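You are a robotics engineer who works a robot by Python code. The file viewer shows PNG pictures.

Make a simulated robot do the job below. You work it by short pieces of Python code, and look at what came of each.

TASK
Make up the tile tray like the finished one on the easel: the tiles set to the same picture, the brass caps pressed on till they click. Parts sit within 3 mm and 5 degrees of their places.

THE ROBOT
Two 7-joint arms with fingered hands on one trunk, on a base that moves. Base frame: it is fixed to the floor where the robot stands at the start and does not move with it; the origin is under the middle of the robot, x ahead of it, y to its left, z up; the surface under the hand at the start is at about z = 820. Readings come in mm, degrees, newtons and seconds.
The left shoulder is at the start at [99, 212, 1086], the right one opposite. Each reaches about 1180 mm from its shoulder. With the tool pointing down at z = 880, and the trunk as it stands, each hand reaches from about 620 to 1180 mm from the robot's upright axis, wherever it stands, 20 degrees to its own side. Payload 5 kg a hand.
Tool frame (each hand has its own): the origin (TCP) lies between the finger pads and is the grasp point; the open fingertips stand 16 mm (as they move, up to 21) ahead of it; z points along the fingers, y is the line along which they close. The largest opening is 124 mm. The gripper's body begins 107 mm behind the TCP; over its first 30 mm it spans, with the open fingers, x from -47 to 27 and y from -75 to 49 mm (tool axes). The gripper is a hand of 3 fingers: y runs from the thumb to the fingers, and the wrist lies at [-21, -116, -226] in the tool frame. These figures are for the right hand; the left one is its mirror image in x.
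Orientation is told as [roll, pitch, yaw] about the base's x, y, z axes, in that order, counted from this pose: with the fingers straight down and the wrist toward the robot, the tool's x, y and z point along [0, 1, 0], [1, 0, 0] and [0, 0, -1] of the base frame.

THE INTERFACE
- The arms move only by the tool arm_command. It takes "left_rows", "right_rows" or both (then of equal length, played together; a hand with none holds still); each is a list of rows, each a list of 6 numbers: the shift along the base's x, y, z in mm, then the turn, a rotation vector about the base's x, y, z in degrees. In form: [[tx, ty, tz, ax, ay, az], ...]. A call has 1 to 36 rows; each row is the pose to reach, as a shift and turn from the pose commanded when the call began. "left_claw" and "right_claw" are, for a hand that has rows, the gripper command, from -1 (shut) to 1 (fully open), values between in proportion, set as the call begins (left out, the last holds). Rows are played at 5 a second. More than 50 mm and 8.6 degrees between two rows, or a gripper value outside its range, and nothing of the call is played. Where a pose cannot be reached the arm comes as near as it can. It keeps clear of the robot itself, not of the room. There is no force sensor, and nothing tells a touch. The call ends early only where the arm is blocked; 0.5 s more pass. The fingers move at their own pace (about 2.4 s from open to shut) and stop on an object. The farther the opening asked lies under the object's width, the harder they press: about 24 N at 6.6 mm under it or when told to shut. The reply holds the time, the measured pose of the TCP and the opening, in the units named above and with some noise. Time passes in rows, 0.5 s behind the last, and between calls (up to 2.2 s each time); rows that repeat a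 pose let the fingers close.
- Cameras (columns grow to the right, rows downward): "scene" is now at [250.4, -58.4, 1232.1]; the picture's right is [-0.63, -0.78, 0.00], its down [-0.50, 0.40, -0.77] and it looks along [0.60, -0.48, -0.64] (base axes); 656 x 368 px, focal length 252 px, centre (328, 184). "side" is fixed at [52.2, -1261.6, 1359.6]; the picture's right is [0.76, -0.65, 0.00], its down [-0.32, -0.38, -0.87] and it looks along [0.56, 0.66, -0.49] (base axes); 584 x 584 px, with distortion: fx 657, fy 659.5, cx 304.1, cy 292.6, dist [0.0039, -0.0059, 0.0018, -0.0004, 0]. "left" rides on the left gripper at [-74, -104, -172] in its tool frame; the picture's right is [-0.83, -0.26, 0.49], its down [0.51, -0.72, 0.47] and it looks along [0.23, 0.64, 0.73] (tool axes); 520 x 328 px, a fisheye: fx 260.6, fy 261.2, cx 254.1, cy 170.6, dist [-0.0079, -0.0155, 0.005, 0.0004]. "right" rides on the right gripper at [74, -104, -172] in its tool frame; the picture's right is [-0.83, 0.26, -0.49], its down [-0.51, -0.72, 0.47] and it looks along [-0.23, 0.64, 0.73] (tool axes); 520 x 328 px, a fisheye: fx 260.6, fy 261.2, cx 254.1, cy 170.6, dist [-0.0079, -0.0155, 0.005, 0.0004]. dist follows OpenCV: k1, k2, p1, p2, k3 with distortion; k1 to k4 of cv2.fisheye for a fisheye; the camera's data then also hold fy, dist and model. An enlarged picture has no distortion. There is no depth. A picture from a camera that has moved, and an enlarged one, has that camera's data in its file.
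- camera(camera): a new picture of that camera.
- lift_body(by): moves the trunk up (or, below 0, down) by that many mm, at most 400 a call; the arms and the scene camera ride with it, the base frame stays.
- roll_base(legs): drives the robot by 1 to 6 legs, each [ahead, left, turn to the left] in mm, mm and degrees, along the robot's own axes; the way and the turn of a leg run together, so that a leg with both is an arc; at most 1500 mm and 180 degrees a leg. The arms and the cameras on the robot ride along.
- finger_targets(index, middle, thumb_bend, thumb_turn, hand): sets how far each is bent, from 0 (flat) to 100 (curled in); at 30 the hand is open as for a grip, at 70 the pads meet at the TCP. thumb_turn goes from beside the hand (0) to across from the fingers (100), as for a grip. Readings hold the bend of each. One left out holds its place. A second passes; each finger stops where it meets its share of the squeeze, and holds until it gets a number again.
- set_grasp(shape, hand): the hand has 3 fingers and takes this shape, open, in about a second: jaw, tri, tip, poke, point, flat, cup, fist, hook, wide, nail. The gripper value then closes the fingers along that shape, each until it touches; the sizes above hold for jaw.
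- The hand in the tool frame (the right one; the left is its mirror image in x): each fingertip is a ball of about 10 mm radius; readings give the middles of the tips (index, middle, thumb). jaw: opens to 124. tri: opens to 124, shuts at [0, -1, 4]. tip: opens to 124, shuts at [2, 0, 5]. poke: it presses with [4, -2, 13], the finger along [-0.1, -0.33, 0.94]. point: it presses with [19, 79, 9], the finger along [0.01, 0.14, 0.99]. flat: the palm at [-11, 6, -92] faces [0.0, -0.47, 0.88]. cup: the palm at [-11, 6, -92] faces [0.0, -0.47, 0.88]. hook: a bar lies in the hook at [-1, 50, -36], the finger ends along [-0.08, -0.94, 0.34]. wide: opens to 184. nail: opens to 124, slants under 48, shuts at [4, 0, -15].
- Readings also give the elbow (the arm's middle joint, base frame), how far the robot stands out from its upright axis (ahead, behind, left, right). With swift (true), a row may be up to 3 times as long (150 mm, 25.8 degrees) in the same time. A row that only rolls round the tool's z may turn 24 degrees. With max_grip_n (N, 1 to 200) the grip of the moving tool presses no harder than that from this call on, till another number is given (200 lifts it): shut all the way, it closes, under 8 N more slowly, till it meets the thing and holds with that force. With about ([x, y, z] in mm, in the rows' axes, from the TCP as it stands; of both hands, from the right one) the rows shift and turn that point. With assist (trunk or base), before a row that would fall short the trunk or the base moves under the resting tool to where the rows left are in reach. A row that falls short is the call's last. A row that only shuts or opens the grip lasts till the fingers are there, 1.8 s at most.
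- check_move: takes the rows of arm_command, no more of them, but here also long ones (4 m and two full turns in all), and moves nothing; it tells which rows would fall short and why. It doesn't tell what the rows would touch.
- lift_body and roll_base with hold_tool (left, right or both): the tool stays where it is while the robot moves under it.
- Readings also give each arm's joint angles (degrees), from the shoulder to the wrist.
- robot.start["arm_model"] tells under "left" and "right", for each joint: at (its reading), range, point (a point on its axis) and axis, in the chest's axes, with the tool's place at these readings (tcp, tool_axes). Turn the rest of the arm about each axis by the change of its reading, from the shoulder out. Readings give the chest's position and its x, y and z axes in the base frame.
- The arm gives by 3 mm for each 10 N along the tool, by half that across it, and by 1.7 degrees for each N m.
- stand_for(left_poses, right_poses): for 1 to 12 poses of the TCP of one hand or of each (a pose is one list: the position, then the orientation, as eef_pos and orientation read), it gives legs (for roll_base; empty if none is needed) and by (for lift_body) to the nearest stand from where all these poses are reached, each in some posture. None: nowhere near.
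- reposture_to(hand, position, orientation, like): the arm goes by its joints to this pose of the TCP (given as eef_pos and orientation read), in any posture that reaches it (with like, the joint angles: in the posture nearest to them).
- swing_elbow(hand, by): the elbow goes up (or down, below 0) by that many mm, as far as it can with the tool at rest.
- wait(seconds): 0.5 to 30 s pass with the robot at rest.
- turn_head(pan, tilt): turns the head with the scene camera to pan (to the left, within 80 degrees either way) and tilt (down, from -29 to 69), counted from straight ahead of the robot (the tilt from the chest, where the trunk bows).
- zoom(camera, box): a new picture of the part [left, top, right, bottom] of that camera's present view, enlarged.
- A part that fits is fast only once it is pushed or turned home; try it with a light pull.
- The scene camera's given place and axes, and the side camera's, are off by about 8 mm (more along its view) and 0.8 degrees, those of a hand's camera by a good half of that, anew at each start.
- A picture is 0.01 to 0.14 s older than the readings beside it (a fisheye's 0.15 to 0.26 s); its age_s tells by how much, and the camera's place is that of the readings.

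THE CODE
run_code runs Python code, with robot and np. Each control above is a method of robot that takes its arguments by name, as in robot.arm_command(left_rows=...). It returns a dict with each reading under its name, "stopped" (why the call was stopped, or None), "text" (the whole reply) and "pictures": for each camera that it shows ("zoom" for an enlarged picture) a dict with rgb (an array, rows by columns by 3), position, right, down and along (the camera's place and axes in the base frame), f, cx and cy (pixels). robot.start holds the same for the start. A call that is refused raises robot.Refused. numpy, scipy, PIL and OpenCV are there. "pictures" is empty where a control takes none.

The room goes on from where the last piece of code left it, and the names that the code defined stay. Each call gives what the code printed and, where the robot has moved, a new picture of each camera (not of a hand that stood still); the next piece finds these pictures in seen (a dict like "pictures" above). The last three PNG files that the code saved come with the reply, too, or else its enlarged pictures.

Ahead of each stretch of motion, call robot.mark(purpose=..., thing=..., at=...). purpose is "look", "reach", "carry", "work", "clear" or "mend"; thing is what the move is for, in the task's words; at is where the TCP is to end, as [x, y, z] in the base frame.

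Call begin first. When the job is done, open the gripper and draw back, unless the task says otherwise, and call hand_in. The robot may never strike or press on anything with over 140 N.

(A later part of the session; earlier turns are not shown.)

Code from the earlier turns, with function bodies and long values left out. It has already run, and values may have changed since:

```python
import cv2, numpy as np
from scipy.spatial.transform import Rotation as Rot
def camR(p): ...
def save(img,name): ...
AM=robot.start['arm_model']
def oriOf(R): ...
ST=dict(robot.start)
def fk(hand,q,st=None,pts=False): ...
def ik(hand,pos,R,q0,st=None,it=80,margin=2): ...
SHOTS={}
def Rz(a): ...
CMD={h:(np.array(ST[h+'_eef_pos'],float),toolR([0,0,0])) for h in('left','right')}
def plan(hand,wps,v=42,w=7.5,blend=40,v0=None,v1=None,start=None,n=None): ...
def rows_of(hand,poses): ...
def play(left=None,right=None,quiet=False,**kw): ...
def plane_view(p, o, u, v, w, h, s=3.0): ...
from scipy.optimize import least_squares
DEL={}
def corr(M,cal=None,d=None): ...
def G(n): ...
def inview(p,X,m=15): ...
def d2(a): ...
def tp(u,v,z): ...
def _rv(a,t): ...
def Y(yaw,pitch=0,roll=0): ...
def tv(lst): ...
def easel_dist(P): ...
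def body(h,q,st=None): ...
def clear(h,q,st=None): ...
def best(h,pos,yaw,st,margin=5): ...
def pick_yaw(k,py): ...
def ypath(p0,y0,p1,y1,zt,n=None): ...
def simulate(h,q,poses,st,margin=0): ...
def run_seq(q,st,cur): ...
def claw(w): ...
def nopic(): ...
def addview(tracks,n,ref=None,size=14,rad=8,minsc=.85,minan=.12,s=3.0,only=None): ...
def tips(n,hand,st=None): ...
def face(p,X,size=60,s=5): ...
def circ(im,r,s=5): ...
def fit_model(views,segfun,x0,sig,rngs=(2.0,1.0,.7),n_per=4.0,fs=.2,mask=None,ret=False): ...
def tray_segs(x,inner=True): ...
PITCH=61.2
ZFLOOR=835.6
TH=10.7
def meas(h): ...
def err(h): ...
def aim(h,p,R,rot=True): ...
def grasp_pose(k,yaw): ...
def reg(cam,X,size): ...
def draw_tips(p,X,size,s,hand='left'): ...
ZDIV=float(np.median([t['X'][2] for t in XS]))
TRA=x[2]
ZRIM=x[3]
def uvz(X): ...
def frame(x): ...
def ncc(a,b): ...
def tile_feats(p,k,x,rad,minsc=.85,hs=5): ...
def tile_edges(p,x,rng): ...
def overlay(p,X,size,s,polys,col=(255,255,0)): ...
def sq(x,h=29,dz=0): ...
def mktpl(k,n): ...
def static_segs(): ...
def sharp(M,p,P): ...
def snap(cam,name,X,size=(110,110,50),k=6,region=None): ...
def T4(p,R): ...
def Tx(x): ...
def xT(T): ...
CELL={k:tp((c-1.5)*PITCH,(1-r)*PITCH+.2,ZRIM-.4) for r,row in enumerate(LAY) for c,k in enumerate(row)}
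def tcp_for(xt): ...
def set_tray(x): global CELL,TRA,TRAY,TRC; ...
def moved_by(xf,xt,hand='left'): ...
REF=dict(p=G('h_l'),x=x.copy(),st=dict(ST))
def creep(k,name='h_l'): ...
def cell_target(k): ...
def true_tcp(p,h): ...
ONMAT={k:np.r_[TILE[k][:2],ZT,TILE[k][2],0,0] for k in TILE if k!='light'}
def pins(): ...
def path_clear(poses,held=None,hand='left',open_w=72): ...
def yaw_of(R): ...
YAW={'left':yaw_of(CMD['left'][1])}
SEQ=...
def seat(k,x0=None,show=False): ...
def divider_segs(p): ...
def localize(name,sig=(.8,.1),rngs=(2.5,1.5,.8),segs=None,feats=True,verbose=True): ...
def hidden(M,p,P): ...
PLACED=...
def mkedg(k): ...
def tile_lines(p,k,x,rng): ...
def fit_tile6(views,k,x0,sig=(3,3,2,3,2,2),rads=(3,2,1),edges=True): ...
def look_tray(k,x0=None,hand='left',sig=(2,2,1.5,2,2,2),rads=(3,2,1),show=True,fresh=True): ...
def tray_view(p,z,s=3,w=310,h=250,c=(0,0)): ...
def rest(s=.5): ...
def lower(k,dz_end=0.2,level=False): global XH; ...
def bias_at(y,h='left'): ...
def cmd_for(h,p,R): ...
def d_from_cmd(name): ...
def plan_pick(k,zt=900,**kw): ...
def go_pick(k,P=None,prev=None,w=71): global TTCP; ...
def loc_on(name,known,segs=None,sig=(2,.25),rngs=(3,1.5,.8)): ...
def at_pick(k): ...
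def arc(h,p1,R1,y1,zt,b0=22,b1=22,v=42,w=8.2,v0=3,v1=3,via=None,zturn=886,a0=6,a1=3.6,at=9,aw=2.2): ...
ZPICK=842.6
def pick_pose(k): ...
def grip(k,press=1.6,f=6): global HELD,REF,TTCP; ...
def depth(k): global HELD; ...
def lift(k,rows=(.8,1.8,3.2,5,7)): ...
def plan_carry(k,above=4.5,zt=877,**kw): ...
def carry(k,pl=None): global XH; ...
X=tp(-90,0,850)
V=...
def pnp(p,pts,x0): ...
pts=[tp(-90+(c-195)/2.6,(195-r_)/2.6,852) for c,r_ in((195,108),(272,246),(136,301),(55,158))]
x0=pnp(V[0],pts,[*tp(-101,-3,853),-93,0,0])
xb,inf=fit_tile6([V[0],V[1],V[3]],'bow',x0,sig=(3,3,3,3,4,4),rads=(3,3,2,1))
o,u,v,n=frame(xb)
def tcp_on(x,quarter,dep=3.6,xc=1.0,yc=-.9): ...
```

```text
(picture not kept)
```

```python
ONMAT.pop('bow',None); g=tcp_on(xb,-90,dep=3.4,xc=5); y=yaw_of(g[1]); y=y-360 if y>100 else y; w=bias_at(y)[1]; gt=g[0]+Rz(y)@np.r_[w[2:],0]
c=cmd_for('left',gt+[0,0,.8],g[1]); P=arc('left',*c,y,886,zturn=876,b0=12,b1=14); print(len(P),path_clear(P))
robot.mark(purpose='mend',thing='bow tile',at=g[0].round().tolist())
play(left=P,left_claw=claw(67)); YAW['left']=y; rest()
def hand_view(name='h_l',sig=(1.5,.3)):
    snap('left',name,None,region=[190,20,500,328]); DEL[name]=d_from_cmd(name); return localize(name,sig)
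pv=hand_view(); tpos,tR=true_tcp(pv,'left'); x,inf=fit_tile6([pv],'bow',xb,sig=(2,2,.3,2,2,2)); print(x-xb,inf['nf'],'in hand',(np.linalg.inv(T4(tpos,tR))@Tx(x))[:3,3],'true-cmd',tpos-CMD['left'][0],ST['left_fingertips'])
V=[snap('scene','t_sc',xb[:3],(130,130,40)),snap('side','t_sd',xb[:3],(130,130,40))]
save(np.hstack([overlay(p,xb[:3],120,3.5,[sq(xb)]) for p in [pv]+V]),'a.png')
```

```text
26 49.3
t=81.9 left pos [617.5, -277.1, 859.2] ori [-8.8, 4.4, 179.7] w 65.8 | err [ 1.2 -1.   0.4] [-0.   0.1  0.2] q [119, 49, -80, 94, 118, -107, -91]
  h_l d [ 1.06  0.04 -0.1  -0.02  0.2   0.04] rim [0 0 1 1 0 0 3 0] div 0 of 0 feats 0
[ 1.72  1.21 -0.02  0.88  0.79  0.63] ['2/3'] in hand [ 4.42 -1.19  3.76] true-cmd [ 2.57 -1.26 -1.12] [[-8.0, 43.7, 5.1], [16.0, 42.8, 3.9], [0.1, -44.9, 4.6]]
at 82 s; pictures: scene, left, side, a.png
```

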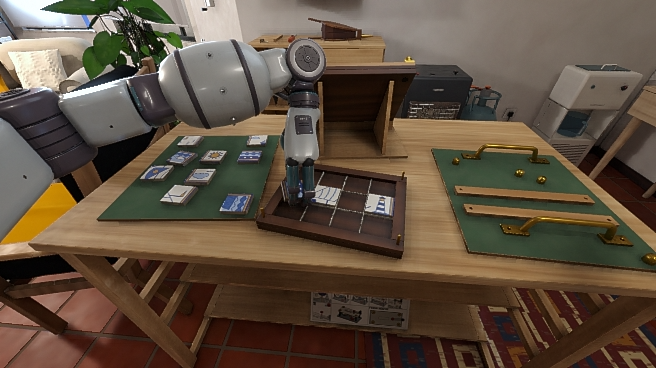

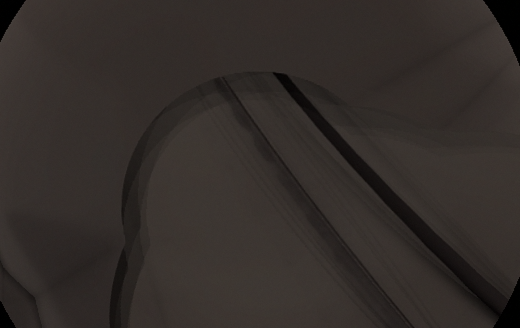

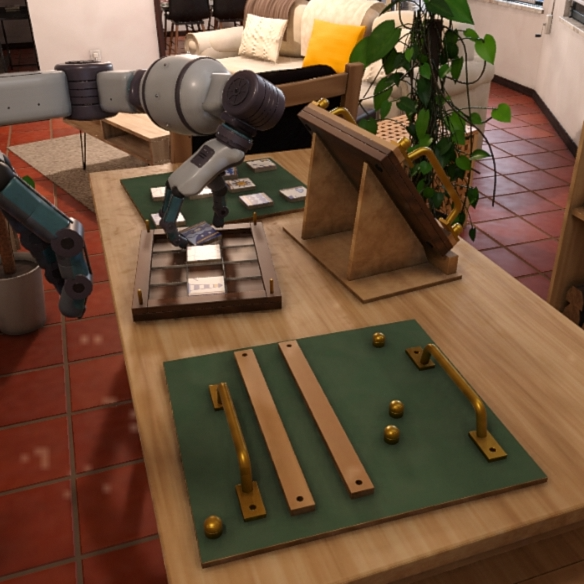

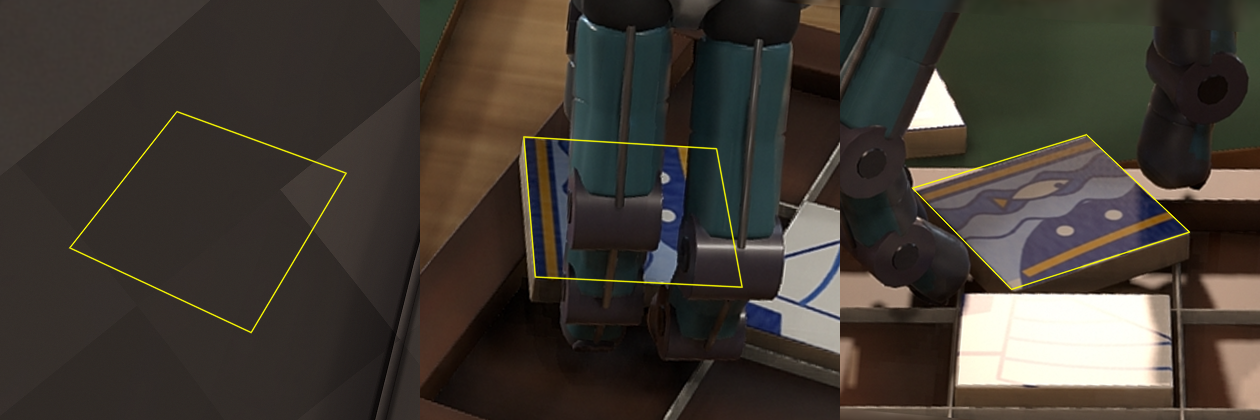

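```python
robot.mark(purpose='mend',thing='bow tile',at=g[0].round().tolist())
a=CMD['left']; a=(a[0]+[0,0,-.3],a[1]); play(left=[a]*4,left_claw=claw(44),max_grip_n=14); print(ST['left_fingertips'])
V=[snap('scene','t_sc',xb[:3],(130,130,40)),snap('side','t_sd',xb[:3],(130,130,40))]
x1,inf=fit_tile6(V,'bow',xb,sig=(2,2,2,2,2,2)); print(x1-xb,inf['nf'],inf['ne']); ims=[overlay(V[1],x1[:3],120,5,[sq(x1)])]
p,R=CMD['left']; play(left=[(p+[0,0,d],R) for d in(.8,1.8,3.2,5,7)]); rest(); print(ST['left_fingertips'])
V=[snap('scene','t_sc',xb[:3],(130,130,50)),snap('side','t_sd',xb[:3],(130,130,50))]
x2,inf=fit_tile6(V,'bow',x1+[0,0,6.5,0,0,0],sig=(2,2,2,2,2,2)); print(x2-x1,inf['nf'],inf['ne']); ims+=[overlay(V[1],x2[:3],120,5,[sq(x2)])]
save(np.hstack(ims),'a.png')
```

```text
t=84.0 left pos [617.1, -276.6, 860.2] ori [-8.7, 4.2, 179.4] w 52.9 | err [ 0.8 -0.5  1.7] [-0.1  0.3 -0.1] q [119, 49, -80, 94, 118, -107, -91]
[[-8.7, 35.1, 4.8], [15.9, 40.0, 5.3], [-0.3, -36.8, 3.2]]
[-1.35  0.54 -0.48 -0.89  0.34  0.23] ['31/34', '105/105'] [[2, 2, 3, 14], [3, 2, 9, 9]]
t=85.5 left pos [617.2, -277.2, 867.3] ori [-8.7, 4.3, 179.7] w 45.7 | err [ 0.9 -1.1  1.8] [-0.1  0.2  0.2] q [120, 49, -79, 94, 118, -108, -91]
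[[-7.9, 31.3, 4.7], [15.7, 35.2, 5.3], [-0.3, -33.1, 3.8]]
[-2.77  1.3   3.75  0.81  0.77  7.25] ['32/33', '92/92'] [[9, 0, 1, 14], [1, 4, 5, 2]]
at 86 s; pictures: scene, left, side, a.png
```

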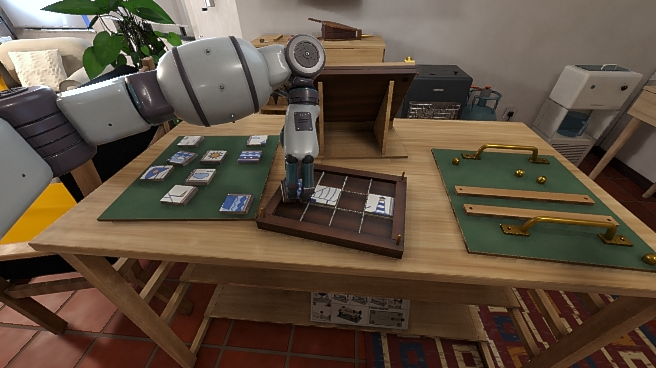

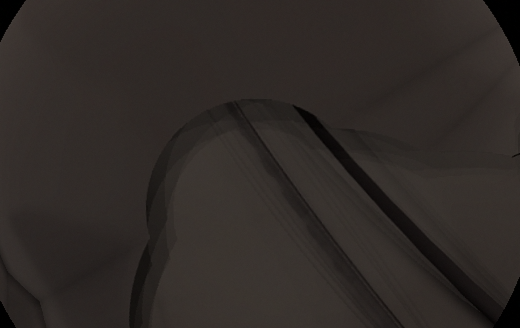

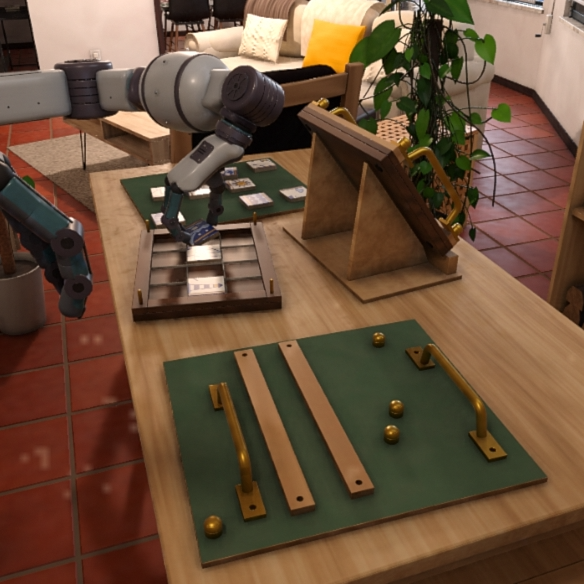

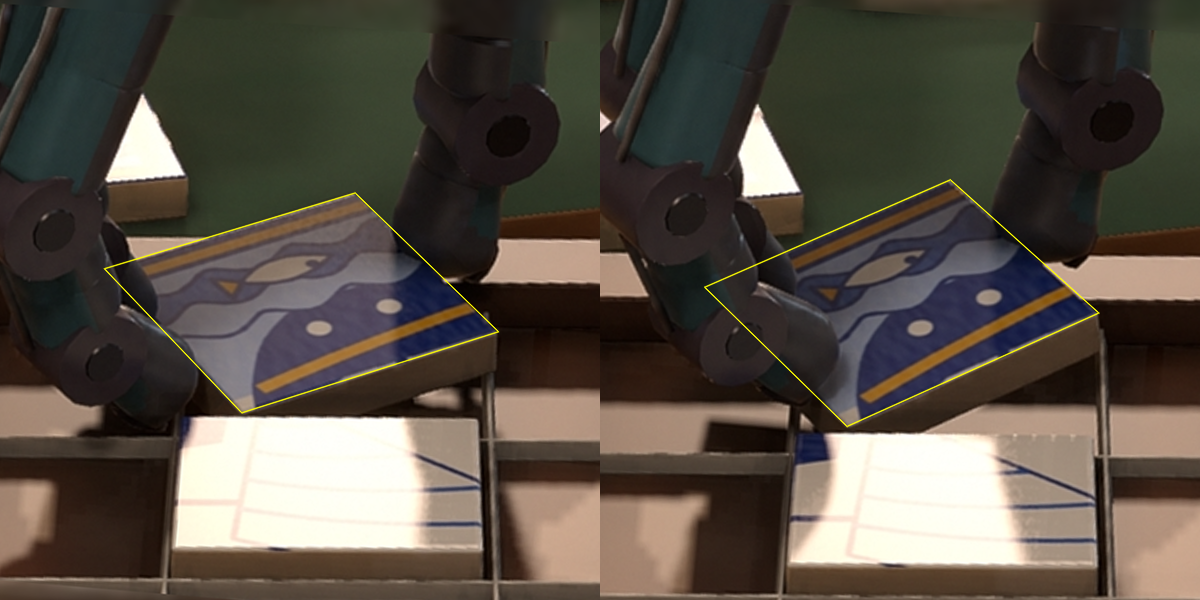

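```python
p,R=CMD['left']; robot.mark(purpose='mend',thing='bow tile',at=(p+[0,0,-2]).round().tolist())
play(left=[(p+[0,0,d],R) for d in(-2,-3.5,-3.5)],left_claw=claw(68)); rest(); print(ST['left_fingertips'])
V=[snap('scene','t_sc',xb[:3],(130,130,50)),snap('side','t_sd',xb[:3],(130,130,50))]
xb2,inf=fit_tile6(V,'bow',x1+[-1.5,.6,0,0,0,0],sig=(3,3,3,3,3,3),rads=(4,3,2,1)); print(xb2,xb2-xb,inf['nf'],inf['ne'])
save(np.hstack([overlay(p,xb2[:3],120,4,[sq(xb2)]) for p in V]),'a.png')
def manifold(h,pos,R,n=60):
    rg=np.array(AM[h]['range']); out=[]; rs=np.random.RandomState(0)
    for i in range(n):
        q,e=ik(h,pos,R,rs.uniform(rg[:,0],rg[:,1]),ST,it=70,margin=0)
        if e<.5: m=np.minimum(q-rg[:,0],rg[:,1]-q); out.append((round(m.min(),1),int(m.argmin())+1,q.round().astype(int).tolist(),fk(h,q,ST,True)[2][3].round().astype(int).tolist()))
    return sorted(out,reverse=True)
e=tcp_on(np.r_[CELL['bow'],TRA,0,0],90)
for o in manifold('left',*e)[:8]: print(o)
```

```text
t=87.1 left pos [615.8, -276.5, 862.7] ori [-8.8, 4.3, 179.7] w 66.3 | err [-0.5 -0.4  0.7] [-0.   0.2  0.2] q [119, 49, -79, 94, 118, -108, -91]
[[-8.1, 44.0, 5.2], [15.4, 43.6, 4.8], [0.1, -45.0, 2.5]]
[ 616.56 -280.62  853.2   -90.11   -9.69    4.34] [-2.1   1.79 -0.23  0.1  -0.86 -0.17] ['33/37', '108/108'] [[8, 1, 7, 14], [3, 6, 8, 9]]
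(np.float64(3.1), 6, [141, 30, -108, 115, -85, 112, -4], [592, -58, 1185])
(np.float64(0.6), 6, [138, 31, -105, 115, -86, 114, -3], [596, -55, 1167])
(np.float64(0.4), 6, [138, 31, -105, 115, -86, 115, -3], [596, -55, 1166])
(np.float64(0.0), 7, [161, 19, -132, 115, 107, -90, 172], [525, -104, 1329])
(np.float64(0.0), 6, [138, 31, -105, 115, -86, 115, -3], [597, -55, 1164])
(np.float64(0.0), 6, [138, 31, -105, 115, -86, 115, -3], [597, -55, 1163])
(np.float64(0.0), 6, [138, 31, -105, 115, -86, 115, -3], [597, -55, 1163])
(np.float64(0.0), 6, [138, 31, -105, 115, -86, 115, -3], [597, -55, 1163])
at 88 s; pictures: scene, left, side, a.png
```

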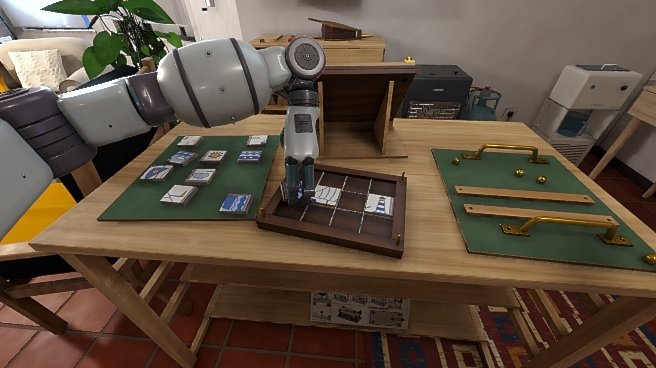

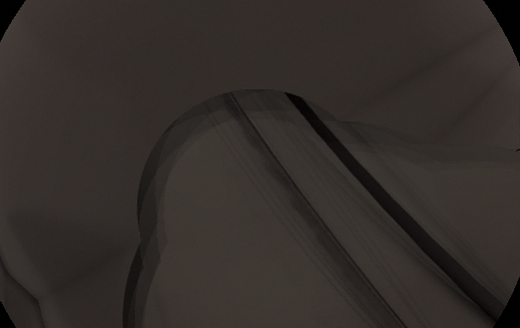

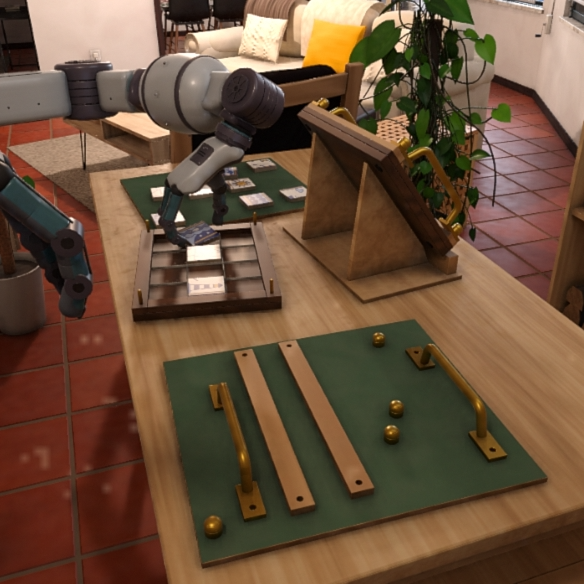

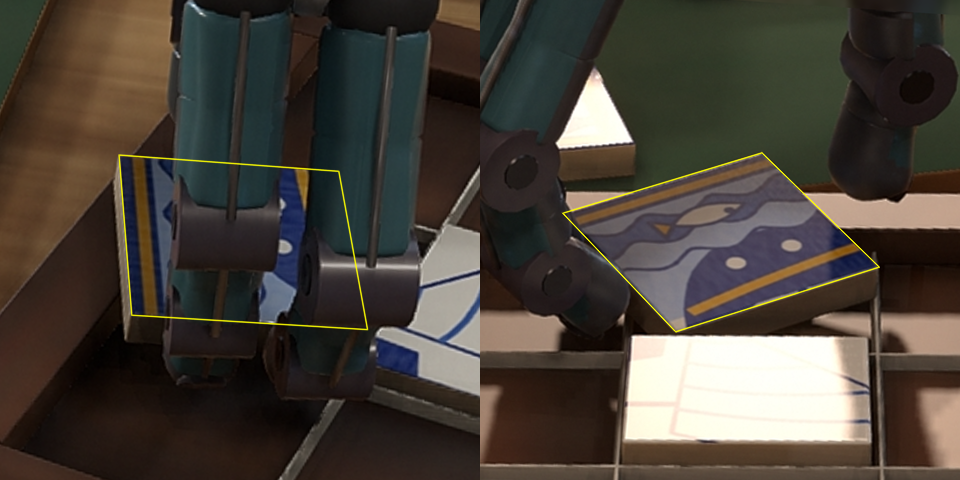

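```python
def tray_boxes(skip=()):
    B=[((-145,-114.5,820),(145,114.5,ZFLOOR))]+[((s*133.7-11.3,-114.5,820),(s*133.7+11.3,114.5,ZRIM)) for s in(-1,1)]+[((-145,s*103.1-11.4,820),(145,s*103.1+11.4,ZRIM)) for s in(-1,1)]
    B+=[((i*PITCH-.6,-92,820),(i*PITCH+.6,92,ZDIV)) for i in(-1,0,1)]+[((-123,j*PITCH-.6,820),(123,j*PITCH+.6,ZDIV)) for j in(-.5,.5)]
    for k in PLACED:
        if k not in skip: c=uvz(CELL[k]); B.append(((c[0]-29,c[1]-29,820),(c[0]+29,c[1]+29,c[2])))
    return np.array(B)
def tip_gaps(p,R,ws=(37.3,40,43,45),skip=()):
    B=tray_boxes(skip); out=[]
    for xs,sg,off in((-8.3,1,-.8),(15.8,1,-.8),(0,-1,-.8)):
        m=1e9
        for w in ws:
            for loc,r_ in(([xs,sg*w+off,4.5],10),):
                c=uvz(p+R@np.array(loc)); m=min(m,(np.linalg.norm(np.maximum(np.maximum(B[:,0]-c,c-B[:,1]),0),axis=1)-r_).min())
        out.append(round(m,1))
    return out
print('last try',tip_gaps(*g))
for xc in(0,5,8,10,12,14):
    print(xc,[(dep,tip_gaps(*tcp_on(xb2,-90,dep,xc))) for dep in(3.4,2.2,1)],'at cell',tip_gaps(*tcp_on(np.r_[CELL['bow']+[0,0,2],TRA,0,0],-90,2,xc)))
print('thumb on the low side',[(xc,tip_gaps(*tcp_on(xb2,90,2.2,xc))) for xc in(-4,0,4)])
nopic()
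```

```text
last try [np.float64(5.3), np.float64(-2.3), np.float64(-0.6)]
0 [(3.4, [np.float64(4.5), np.float64(-3.4), np.float64(-1.4)]), (2.2, [np.float64(3.3), np.float64(-4.5), np.float64(-2.6)]), (1, [np.float64(2.2), np.float64(-5.7), np.float64(-3.8)])] at cell [np.float64(-1.6), np.float64(-1.6), np.float64(-1.8)]
5 [(3.4, [np.float64(5.4), np.float64(-1.8), np.float64(-0.9)]), (2.2, [np.float64(4.2), np.float64(-2.9), np.float64(-2.0)]), (1, [np.float64(3.0), np.float64(-3.8), np.float64(-3.2)])] at cell [np.float64(-1.6), np.float64(-1.6), np.float64(-1.8)]
8 [(3.4, [np.float64(5.9), np.float64(-0.6), np.float64(-0.4)]), (2.2, [np.float64(4.7), np.float64(-1.6), np.float64(-1.5)]), (1, [np.float64(3.5), np.float64(-2.5), np.float64(-2.7)])] at cell [np.float64(-1.6), np.float64(-1.6), np.float64(-1.8)]
10 [(3.4, [np.float64(6.2), np.float64(0.2), np.float64(-0.0)]), (2.2, [np.float64(5.0), np.float64(-0.7), np.float64(-1.2)]), (1, [np.float64(3.8), np.float64(-1.6), np.float64(-2.4)])] at cell [np.float64(-1.6), np.float64(-1.6), np.float64(-1.8)]
12 [(3.4, [np.float64(6.5), np.float64(1.1), np.float64(0.3)]), (2.2, [np.float64(5.4), np.float64(0.2), np.float64(-0.9)]), (1, [np.float64(4.2), np.float64(-0.6), np.float64(-2.0)])] at cell [np.float64(-1.6), np.float64(-1.6), np.float64(-1.8)]
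14 [(3.4, [np.float64(6.9), np.float64(2.0), np.float64(0.6)]), (2.2, [np.float64(5.7), np.float64(1.2), np.float64(-0.5)]), (1, [np.float64(4.5), np.float64(0.4), np.float64(-1.7)])] at cell [np.float64(-1.7), np.float64(-1.6), np.float64(-1.8)]
thumb on the low side [(-4, [np.float64(-2.6), np.float64(0.5), np.float64(2.6)]), (0, [np.float64(-1.5), np.float64(-0.2), np.float64(1.9)]), (4, [np.float64(0.7), np.float64(-0.9), np.float64(0.0)])]
at 88 s; pictures: n.png
```

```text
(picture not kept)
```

```python
g=tcp_on(xb2,-90,dep=2.6,xc=12.5); g=(g[0],g[1]@Rot.from_euler('x',.8,degrees=True).as_matrix()); print(tip_gaps(*g),oriOf(g[1]))
y=YAW['left']; w=bias_at(y)[1]; c=cmd_for('left',g[0]+Rz(y)@np.r_[w[2:],0]+[0,0,.5],g[1]); print(c[0]-CMD['left'][0])
p,R=CMD['left']; d=c[0]-p
robot.mark(purpose='mend',thing='bow tile',at=g[0].round().tolist())
play(left=[(p+d*[.5,.5,0],c[1]),(p+d*[1,1,.3],c[1]),(p+d*[1,1,.75],c[1]),c,c])
play(left=[c]*4,left_claw=claw(44),max_grip_n=9); print(ST['left_fingertips'])
V=[snap('scene','t_sc',xb[:3],(130,130,40)),snap('side','t_sd',xb[:3],(130,130,40))]
x1,inf=fit_tile6(V,'bow',xb2,sig=(2,2,2,2,2,2)); print(x1-xb2,inf['nf'],inf['ne']); ims=[overlay(V[1],x1[:3],120,5,[sq(x1)])]
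tp_=np.array(ST['left_fingertips'])
if abs(tp_[0,1]-tp_[1,1])<2.2:
    p,R=CMD['left']; play(left=[(p+[0,0,d],R) for d in(.8,1.8,3.2,5,7)]); rest(); print(ST['left_fingertips'])
    V=[snap('scene','t_sc',xb[:3],(130,130,50)),snap('side','t_sd',xb[:3],(130,130,50))]
    x2,inf=fit_tile6(V,'bow',x1+[0,0,6.5,0,0,0],sig=(2,2,2,2,2,2)); print(x2-x1,inf['nf'],inf['ne']); ims+=[overlay(V[1],x2[:3],120,5,[sq(x2)])]
save(np.hstack(ims),'a.png')
```

```text
[np.float64(5.2), np.float64(0.3), np.float64(0.1)] [ -9.72   5.11 179.39]
[-2.07  9.25 -3.18]
t=88.6 left pos [613.8, -267.0, 859.4] ori [-9.4, 4.9, 179.7] w 68.0 | err [-0.4 -0.1  0.6] [-0.3  0.2  0.3] q [120, 50, -81, 95, 118, -107, -91]
t=90.2 left pos [613.9, -267.2, 859.5] ori [-9.4, 4.9, 179.7] w 53.6 | err [-0.3 -0.3  0.7] [-0.3  0.2  0.3] q [120, 50, -80, 95, 118, -107, -91]
[[-8.0, 34.9, 4.1], [16.7, 35.7, 4.6], [-0.3, -37.4, 3.6]]
[-0.01 -0.44  0.37  0.68  0.52 -0.62] ['5/5', '105/105'] [[3, 2, 2, 13], [6, 3, 7, 9]]
t=91.5 left pos [614.1, -267.6, 866.5] ori [-9.4, 4.9, 179.7] w 53.4 | err [-0.1 -0.7  0.7] [-0.3  0.2  0.3] q [120, 50, -80, 95, 118, -108, -90]
[[-8.0, 34.9, 4.1], [15.9, 35.5, 4.6], [-0.3, -37.4, 3.6]]
[ 0.29  0.29  5.12  0.28 -0.63 -0.58] ['5/5', '105/105'] [[2, 2, 4, 12], [3, 2, 7, 14]]
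at 92 s; pictures: scene, left, side, a.png
```

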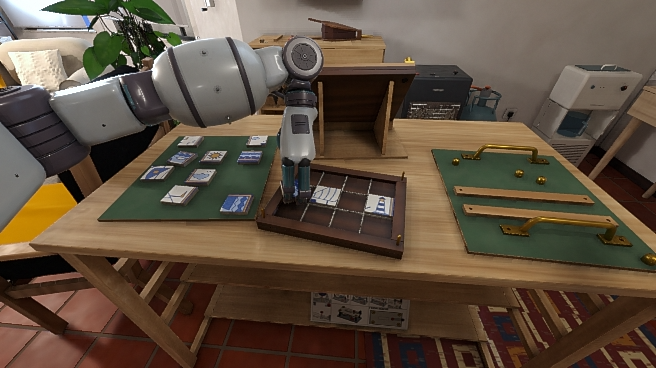

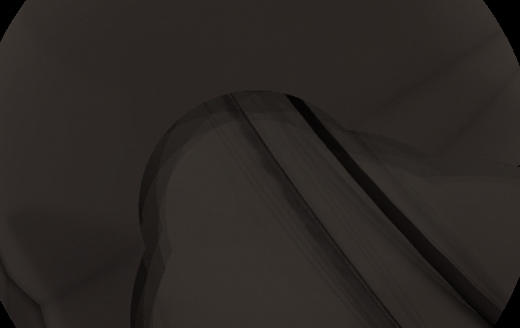

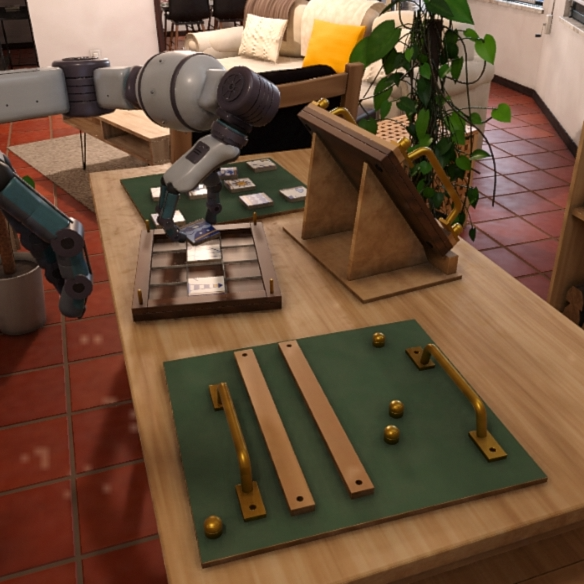

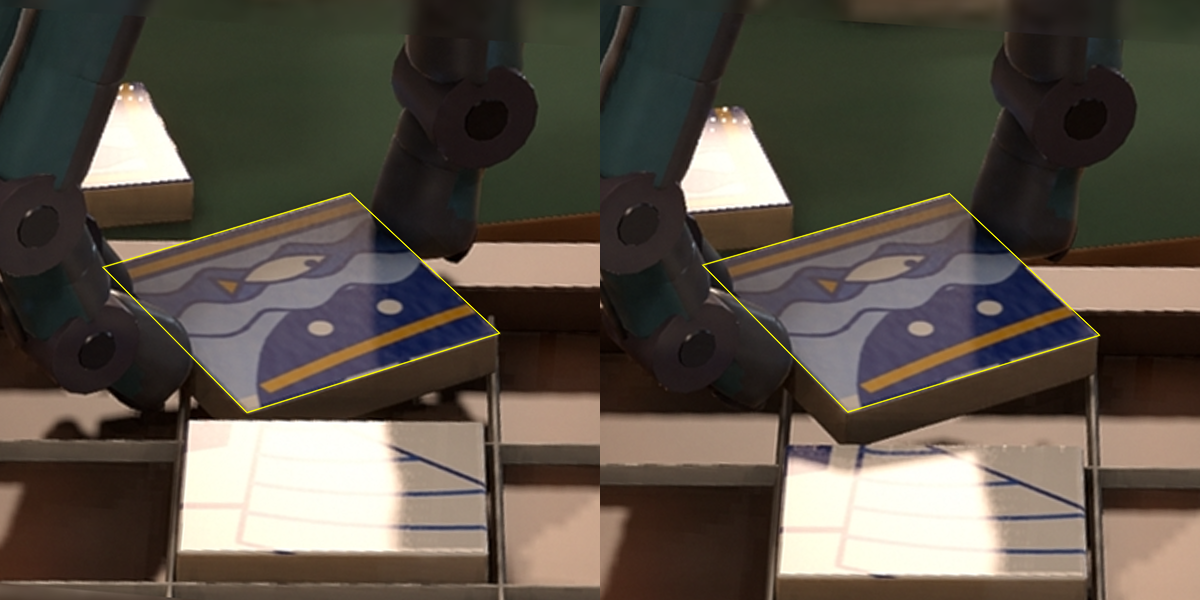

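```python
y=YAW['left']; HELD=np.linalg.inv(T4(CMD['left'][0]+bias_at(y)[0]+[0,0,-.5],CMD['left'][1]))@Tx(x2); print(HELD[:3,3])
def tile_cmd(xt): p,R=tcp_for(xt); return cmd_for('left',p,R)
w1=tile_cmd(np.r_[x2[:2]+[-4,-3],863.5,x2[3]+2,0,0]); xt=np.r_[cell_target('bow')[:2],ZRIM+TH+2.5,TRA,0,0]; w3=tile_cmd(xt); w2=tile_cmd(np.r_[xt[:2]+[6,5],863,TRA-2,0,0])
P=plan('left',[(*w1,8),(*w2,6),w3],v=20,w=5.5,v0=3,v1=2); print(len(P),path_clear(P,held='bow'),simulate('left',np.array(ST['left_joint angles']),P,ST))
print([round(min(c[2] for c in sq(xT(T4(p+bias_at(yaw_of(R))[0],R)@HELD),dz=-TH)),1) for p,R in P])
robot.mark(purpose='carry',thing='bow tile',at=w3[0].round().tolist())
play(left=P); YAW['left']=yaw_of(w3[1]); rest(); print(ST['left_fingertips'])
XH,V=look_tray('bow',rads=(4,3,2,1)); tt=true_tcp(V[0],'left'); HELD=np.linalg.inv(T4(*tt))@Tx(XH); print('in hand',HELD[:3,3],'true-cmd',tt[0]-CMD['left'][0])
```

```text
[11.94 -0.28  4.2 ]
17 42.1 (array([118.65,  57.73, -79.95, 119.87, 103.54, -63.6 , -27.41]), 0.1, 62, 168, 7)
[np.float64(842.9), np.float64(844.6), np.float64(848.0), np.float64(852.4), np.float64(852.7), np.float64(852.7), np.float64(852.6), np.float64(852.6), np.float64(852.5), np.float64(852.5), np.float64(852.4), np.float64(852.4), np.float64(852.3), np.float64(852.3), np.float64(851.2), np.float64(849.8), np.float64(849.1)]
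t=96.1 left pos [490.9, -359.1, 865.2] ori [0.3, 2.1, -121.6] w 51.5 | err [ 0.2 -0.5  0.7] [-0.1 -0.1 -0.1] q [119, 58, -80, 120, 104, -64, -28]
[[-9.0, 30.1, 4.1], [15.1, 31.0, 4.0], [0.2, -30.1, 3.0]]
  h_l d [ 0.45 -1.31 -1.77 -0.06  0.08  0.07] rim [ 8  0  0 75  0  0  0  3] div 7 of 14 feats 6
expected [-0.51 -1.85 15.12] -0.06 [0.  0.1]
  hand camera off u,v,z [-7.31 -7.06 14.73] yaw -1.38 tilt [-9.43 -2.65] ['41/52'] [[4, 0, 2, 5]]
  head+side off u,v,z [-11.48 -10.55  14.97] yaw 2.24 tilt [-14.39  -0.37] ['9/14', '0/3'] [[3, 1, 1, 2], [3, 5, 3, 2]]
bow off u,v,z [-7.31 -7.26 14.72] yaw -1.37 tilt [-10.53  -2.74] ['39/53', '1/2', '0/0'] [[5, 0, 1, 11], [3, 0, 6, 4], [3, 2, 3, 2]]
in hand [ 6.42 -6.97  4.85] true-cmd [ 1.31 -0.49  0.98]
at 97 s; pictures: scene, left, side, a.png
```

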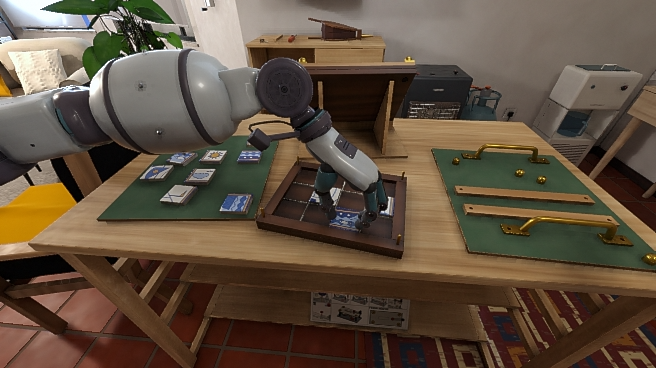

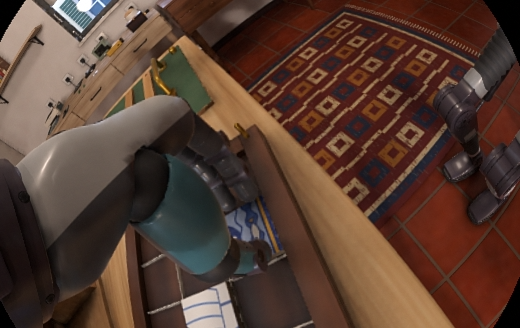

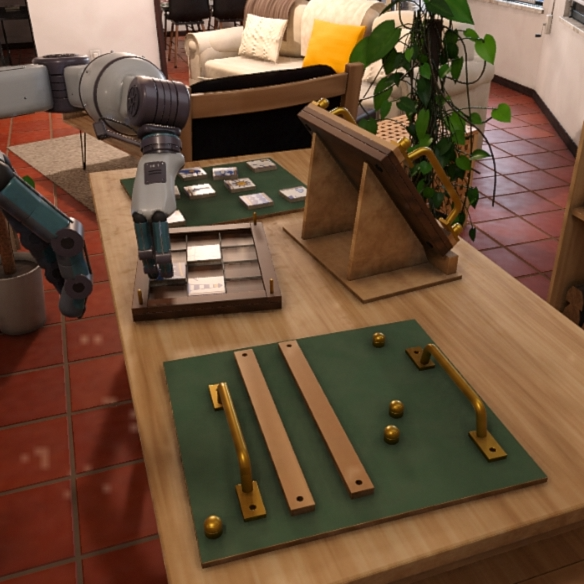

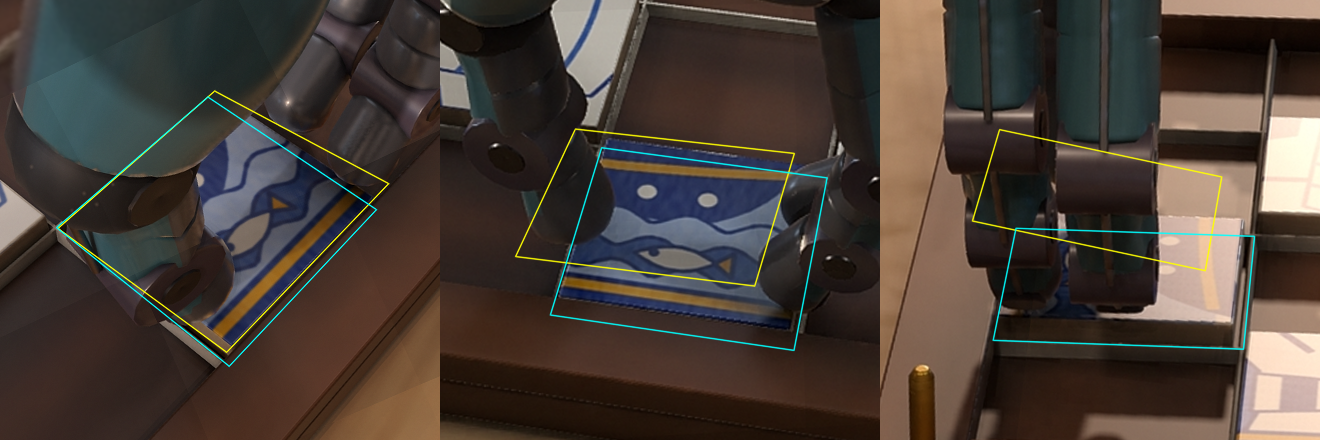

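```python
x,inf=fit_tile6(V,'bow',np.r_[CELL['bow'],TRA,0,0],(2,2,3,3,4,4),(3,3,2,1)); print((uvz(x[:3])-uvz(CELL['bow'])).round(2),round(x[3]-TRA,2),x[4:],inf)
x,inf=fit_tile6(V[1:],'bow',x,(2,2,3,3,4,4),(2,1)); print((uvz(x[:3])-uvz(CELL['bow'])).round(2),round(x[3]-TRA,2),x[4:],inf)
save(np.hstack([overlay(p,x[:3],110,4,[sq(x)]) for p in V]),'a.png')
```

```text
[ 0.42 -0.86  0.62] -0.12 [-0.31  0.18] {'nf': ['62/63', '95/96', '29/37'], 'ne': [[1, 0, 2, 13], [2, 8, 7, 7], [13, 4, 0, 3]], 'sd': array([0.03, 0.04, 0.04, 0.08, 0.09, 0.11])}
[ 0.54 -0.88  0.65] -0.11 [-0.25  0.06] {'nf': ['95/96', '27/36'], 'ne': [[1, 7, 8, 8], [14, 5, 1, 3]], 'sd': array([0.05, 0.05, 0.05, 0.11, 0.09, 0.12])}
at 97 s; pictures: a.png
```

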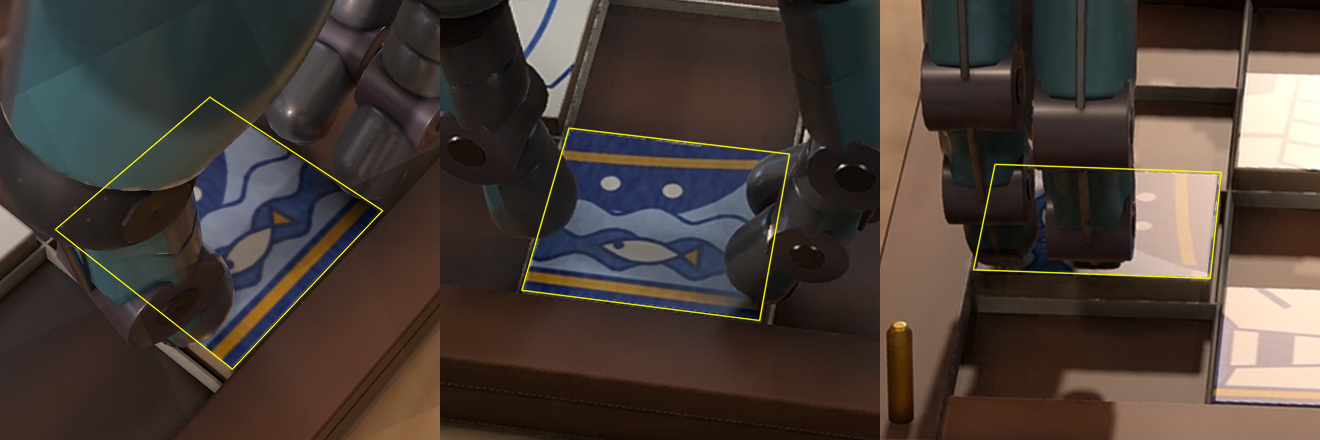

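```python
PLACED['bow']=x.copy(); XOFF={}
def pick_pose(k):
    y=ONMAT[k][3]; y+=90*round((SEQ[k][0]-y)/90); w=bias_at(y)[1]
    return np.r_[ONMAT[k][:2],ZPICK]+d2(y)*.7-d2(y+90)*XOFF.get(k,.5)+Rz(y)@np.r_[w[2:],0],Y(y),y
P=plan_pick('stern')[1:]; r=robot.check_move(left_rows=rows_of('left',P)); print(r['text'])
q,e_,ce,ct,j=simulate('left',np.array(ST['left_joint angles']),P,ST)
if 'every row is in reach' in r['text'] and ce>20: go_pick('stern',P,prev='bow',w=68)
```

```text
stern 25 rows, pins 15.9 sim (array([121.34,  64.21, -85.28,  91.3 ,  57.99, -67.53,  55.91]), 0.3, 37, 175, 7)
every row is in reach
left fingertips at the last pose, as now bent (base frame): [[937.0, -223.0, 840.0], [944.0, -200.0, 840.0], [881.0, -202.0, 841.0]]
t=101.9 left pos [909.7, -207.4, 844.3] ori [0.0, -0.2, -12.8] w 64.8 | err [-0.2  0.2  0.7] [-0.  -0.2 -0.3] q [120, 64, -84, 91, 57, -68, 55]
tray moved [ 0.03 -0.1  -0.04 -0.06] 811 / 927
bow lies off u,v,z [ 0.5  -0.64  0.32] yaw -0.23 tilt [-0.3  -0.34] ['110/110', '110/110'] [[8, 9, 10, 10], [14, 2, 8, 0]]
  p_l d [-0.31  0.99 -0.34 -0.02  0.01  0.06] {'stern': 54}
true tcp - wanted [-0.72  0.92  0.41] ori [  0.    0.  -12.5] true - cmd [-0.06  0.18 -0.63] [[-9.3, 43.6, 5.1], [16.2, 42.3, 4.7], [0.2, -43.5, 4.6]]
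at 102 s; pictures: scene, left, side, a.png
```

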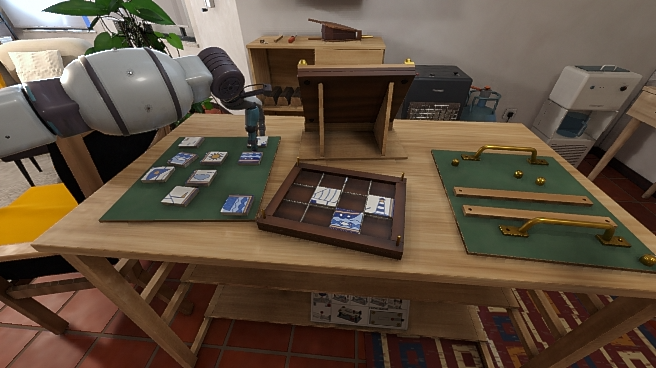

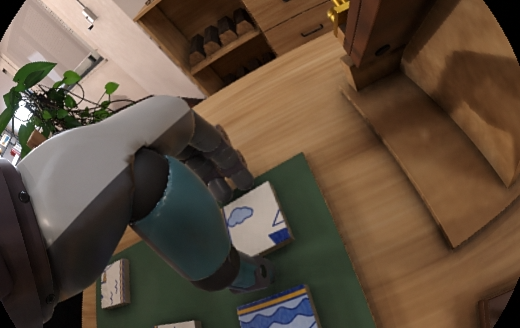

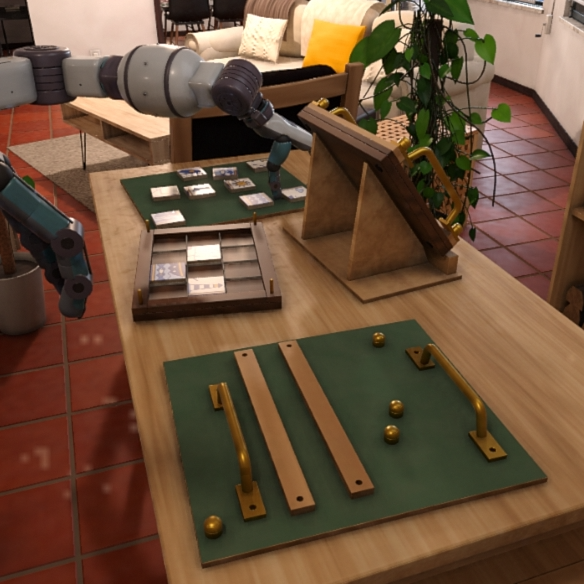

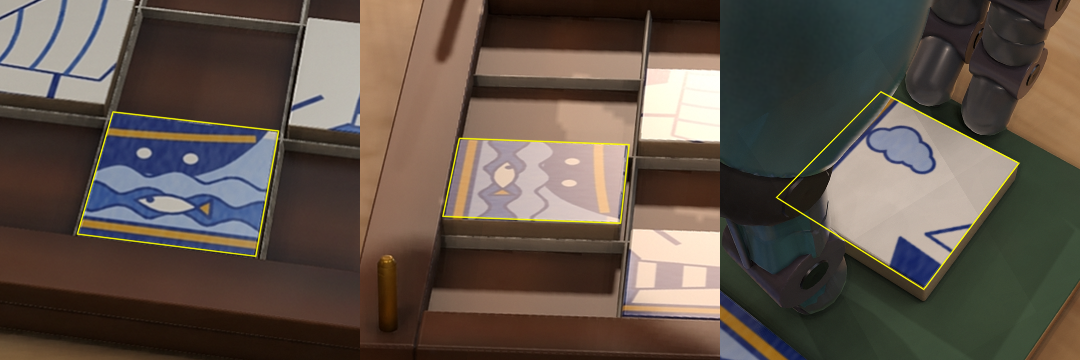

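```python
def loc_on(name,known,segs=None,sig=(2,.25),rngs=(3,1.5,.8)):
    M=SHOTS[name]; d0=d_from_cmd(name); d=d0.copy(); sg=np.array([sig[0]]*3+[sig[1]]*3); un=lambda d:d/np.linalg.norm(d,axis=-1,keepdims=True)
    for rng in rngs:
        p=corr(M,d=d); C=camR(p); F=[]
        for k,xk in known.items():
            o,u,v,n=frame(xk); B=np.array([u,v])
            if not any(inview(p,c) for c in sq(xk)) or np.linalg.norm(o-p['position'])>450: continue
            F+=[(o+a@B,t@B,un(C@(X-p['position'])),k) for a,t,X in tile_lines(p,k,xk,rng) if inview(p,X,40) and sharp(M,p,X) and not hidden(M,p,X)]
        if len(F)<6: print('no tiles seen'); DEL[name]=d0; return G(name)
        FX,FT,FD=[np.array([f[i] for f in F]) for i in range(3)]; fs=.8 if rng>2 else .2
        def f(v):
            q=corr(M,d=v); r=((FX-q['position'])*un(np.cross(FT,FD@camR(q)))).sum(1); return np.r_[np.sign(r)*fs*np.sqrt(np.log1p((r/fs)**2))/.5,(v-d0)/sg]
        s=least_squares(f,d); d=s.x
    DEL[name]=d; from collections import Counter; print(' ',name,'d',(d-d0).round(2),dict(Counter(f[3] for f in F)))
    return G(name)
FPATCH={'middle':(217,190),'index':(240,180),'thumb':(262,272),'kn':(228,160)}
SER=[]
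def depth(k,pic=True):
    global HELD
    snap('left','d_l',None,region=[200,145,305,295]); q=dict(REF['p']); q['rgb']=SHOTS['d_l']['rgb']
    x,inf=fit_tile6([q],k,REF['x'],sig=(.3,.3,3,3,3,3),rads=(3,2,1)); Hn=np.linalg.inv(T4(*true_tcp(q,'left')))@Tx(x); mv={}
    for nm,(u,v) in FPATCH.items():
        u*=6;v*=6; a=cv2.GaussianBlur(REF['p']['rgb'][v-50:v+50,u-50:u+50].astype(np.float32),(0,0),1.5); b=cv2.GaussianBlur(q['rgb'][v-75:v+75,u-75:u+75].astype(np.float32),(0,0),1.5); m=ncc(a,b)
        mv[nm]=None if m is None else (round(float(m[1]),1),round(float(m[0]),1))
    print(f"t={ST['t']} in hand",Hn[:3,3].round(2),'change',(x-REF['x']).round(2),inf['nf'],ST['left_fingertips'],mv)
    ok=int(inf['nf'][0].split('/')[0])>15
    if ok: HELD=Hn
    SER.append(q['rgb'][145*6:295*6:2,200*6:305*6:2].copy())
    if pic: save(np.hstack(SER[-4:]),'a.png')
    return Hn[2,3] if ok else 99
span,dep=grip('stern',f=5); SER=[]; depth('stern')
if span<76.2:
    d1=lift('stern',rows=(.8,1.8,3.2,4.6,6))
    for i in range(2):
        rest(1.2); d1=depth('stern')
        if d1>6: break
```

```text
t=103.8 left pos [909.7, -207.0, 843.5] ori [0.1, 0.0, -12.3] w 51.7 | err [-0.2  0.6  1.2] [ 0.1 -0.   0.2] q [120, 64, -84, 91, 57, -68, 56]
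  p_l d [-1.   -0.05 -0.28  0.05 -0.01  0.12] {'hull': 44}
true-cmd [0.94 0.19 0.29] tile shift [-1.94  0.5  -0.01  0.25] ['52/52'] tips [[-8.6, 35.1, 4.9], [16.5, 34.5, 5.1], [1.2, -39.0, 4.5]] span 73.8 in hand [-1.38 -2.04  4.03]
t=103.8 in hand [-1.35 -1.98  4.15] change [ 0.07  0.01 -0.12  0.01 -0.09 -0.09] ['52/52'] [[-8.6, 35.1, 4.9], [16.5, 34.5, 5.1], [1.2, -39.0, 4.5]] {'middle': (-0.1, -0.0), 'index': (-0.1, 0.0), 'thumb': (0.0, 0.2), 'kn': (-0.1, 0.0)}
t=105.1 in hand [-1.28 -1.99  4.49] change [ 0.07  0.08 -0.47 -0.37  0.13 -0.68] ['54/54'] [[-8.6, 35.1, 4.9], [16.5, 34.5, 5.1], [1.2, -39.0, 4.5]] {'middle': (1.8, 2.3), 'index': (1.5, 0.9), 'thumb': (-2.6, -2.9), 'kn': (1.2, 1.2)}
t=106.3 in hand [-1.28 -2.    4.47] change [ 0.07  0.09 -0.44 -0.36  0.11 -0.65] ['53/53'] [[-8.6, 35.1, 4.9], [16.5, 34.5, 5.1], [1.2, -39.0, 4.5]] {'middle': (1.7, 2.5), 'index': (1.4, 0.9), 'thumb': (-2.7, -2.9), 'kn': (1.1, 1.2)}
t=107.5 in hand [-1.9  -1.61  4.46] change [ 0.31 -0.6  -0.44  0.89 -0.25 -0.52] ['55/55'] [[-8.6, 35.1, 4.9], [16.5, 34.5, 5.1], [0.6, -38.5, 3.4]] {'middle': (1.7, 2.3), 'index': (1.2, -0.3), 'thumb': (4.2, -6.3), 'kn': (0.9, 0.4)}
at 107 s; pictures: scene, left, side, a.png
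```

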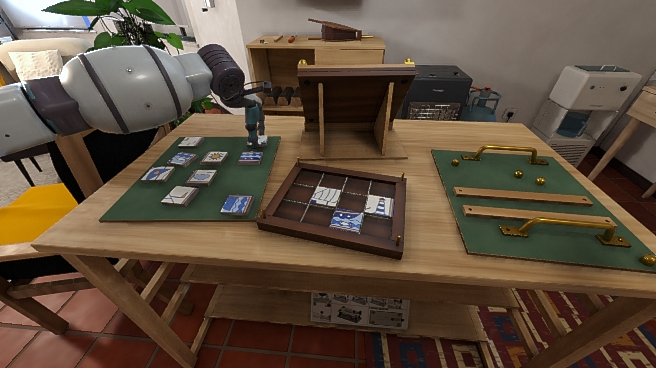

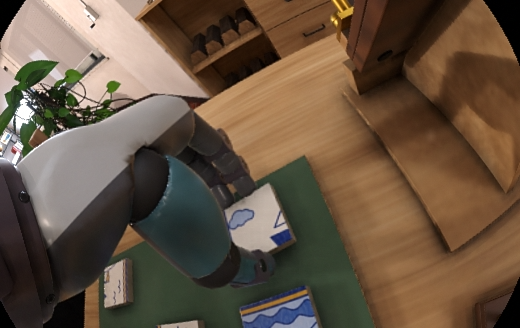

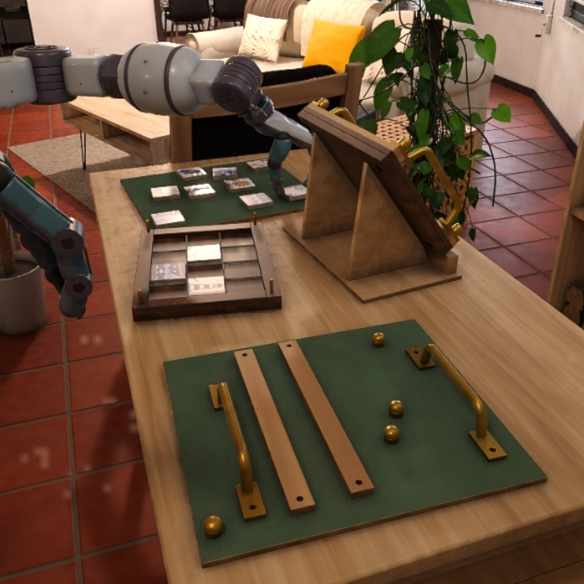

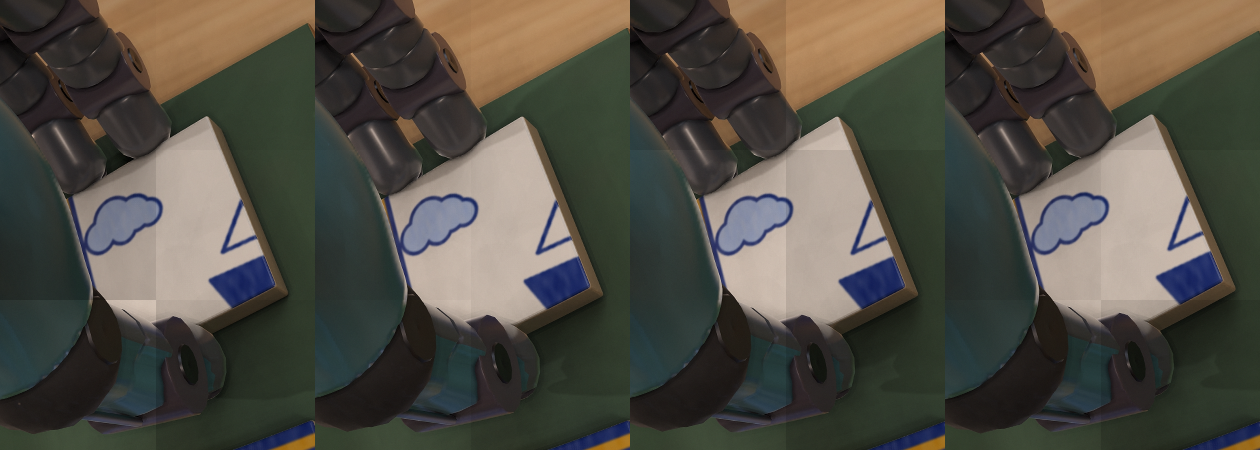

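```python
for i in range(4):
    rest(1.2); d1=depth('stern'); print('   ',ST['left_bend'],ST['left_gripper_width'])
    if d1>6: break
```

```text
t=108.7 in hand [-1.48 -1.81  4.12] change [ 0.2  -0.15 -0.09  0.01 -0.73 -0.62] ['55/55'] [[-8.6, 35.1, 4.9], [16.5, 34.5, 5.1], [0.7, -38.3, 2.4]] {'middle': (1.6, 2.2), 'index': (1.3, -0.1), 'thumb': (-1.8, -0.5), 'kn': (1.0, 0.6)}
    [53.0, 53.0, 53.0, 100.0] 52.6
t=109.9 in hand [-1.48 -1.81  4.1 ] change [ 0.2  -0.15 -0.08  0.01 -0.73 -0.61] ['55/55'] [[-8.6, 35.1, 4.9], [16.5, 34.5, 5.1], [0.7, -38.3, 2.4]] {'middle': (1.6, 2.3), 'index': (1.2, -0.1), 'thumb': (-1.8, -0.5), 'kn': (0.9, 0.5)}
    [53.0, 53.0, 53.0, 100.0] 52.6
t=111.1 in hand [-1.47 -1.81  4.11] change [ 0.21 -0.15 -0.09  0.01 -0.72 -0.61] ['55/55'] [[-8.6, 35.1, 4.9], [16.5, 34.5, 5.1], [0.7, -38.3, 2.4]] {'middle': (1.7, 2.5), 'index': (1.2, -0.1), 'thumb': (-1.8, -0.5), 'kn': (0.9, 0.5)}
    [53.0, 53.0, 53.0, 100.0] 52.6
t=112.3 in hand [-1.47 -1.81  4.12] change [ 0.21 -0.15 -0.09  0.02 -0.72 -0.6 ] ['55/55'] [[-8.6, 35.1, 4.9], [16.5, 34.5, 5.1], [0.7, -38.3, 2.4]] {'middle': (1.6, 2.2), 'index': (1.2, -0.1), 'thumb': (-1.8, -0.5), 'kn': (0.9, 0.5)}
    [53.0, 53.0, 53.0, 100.0] 52.6
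at 112 s; pictures: scene, side, a.png
```

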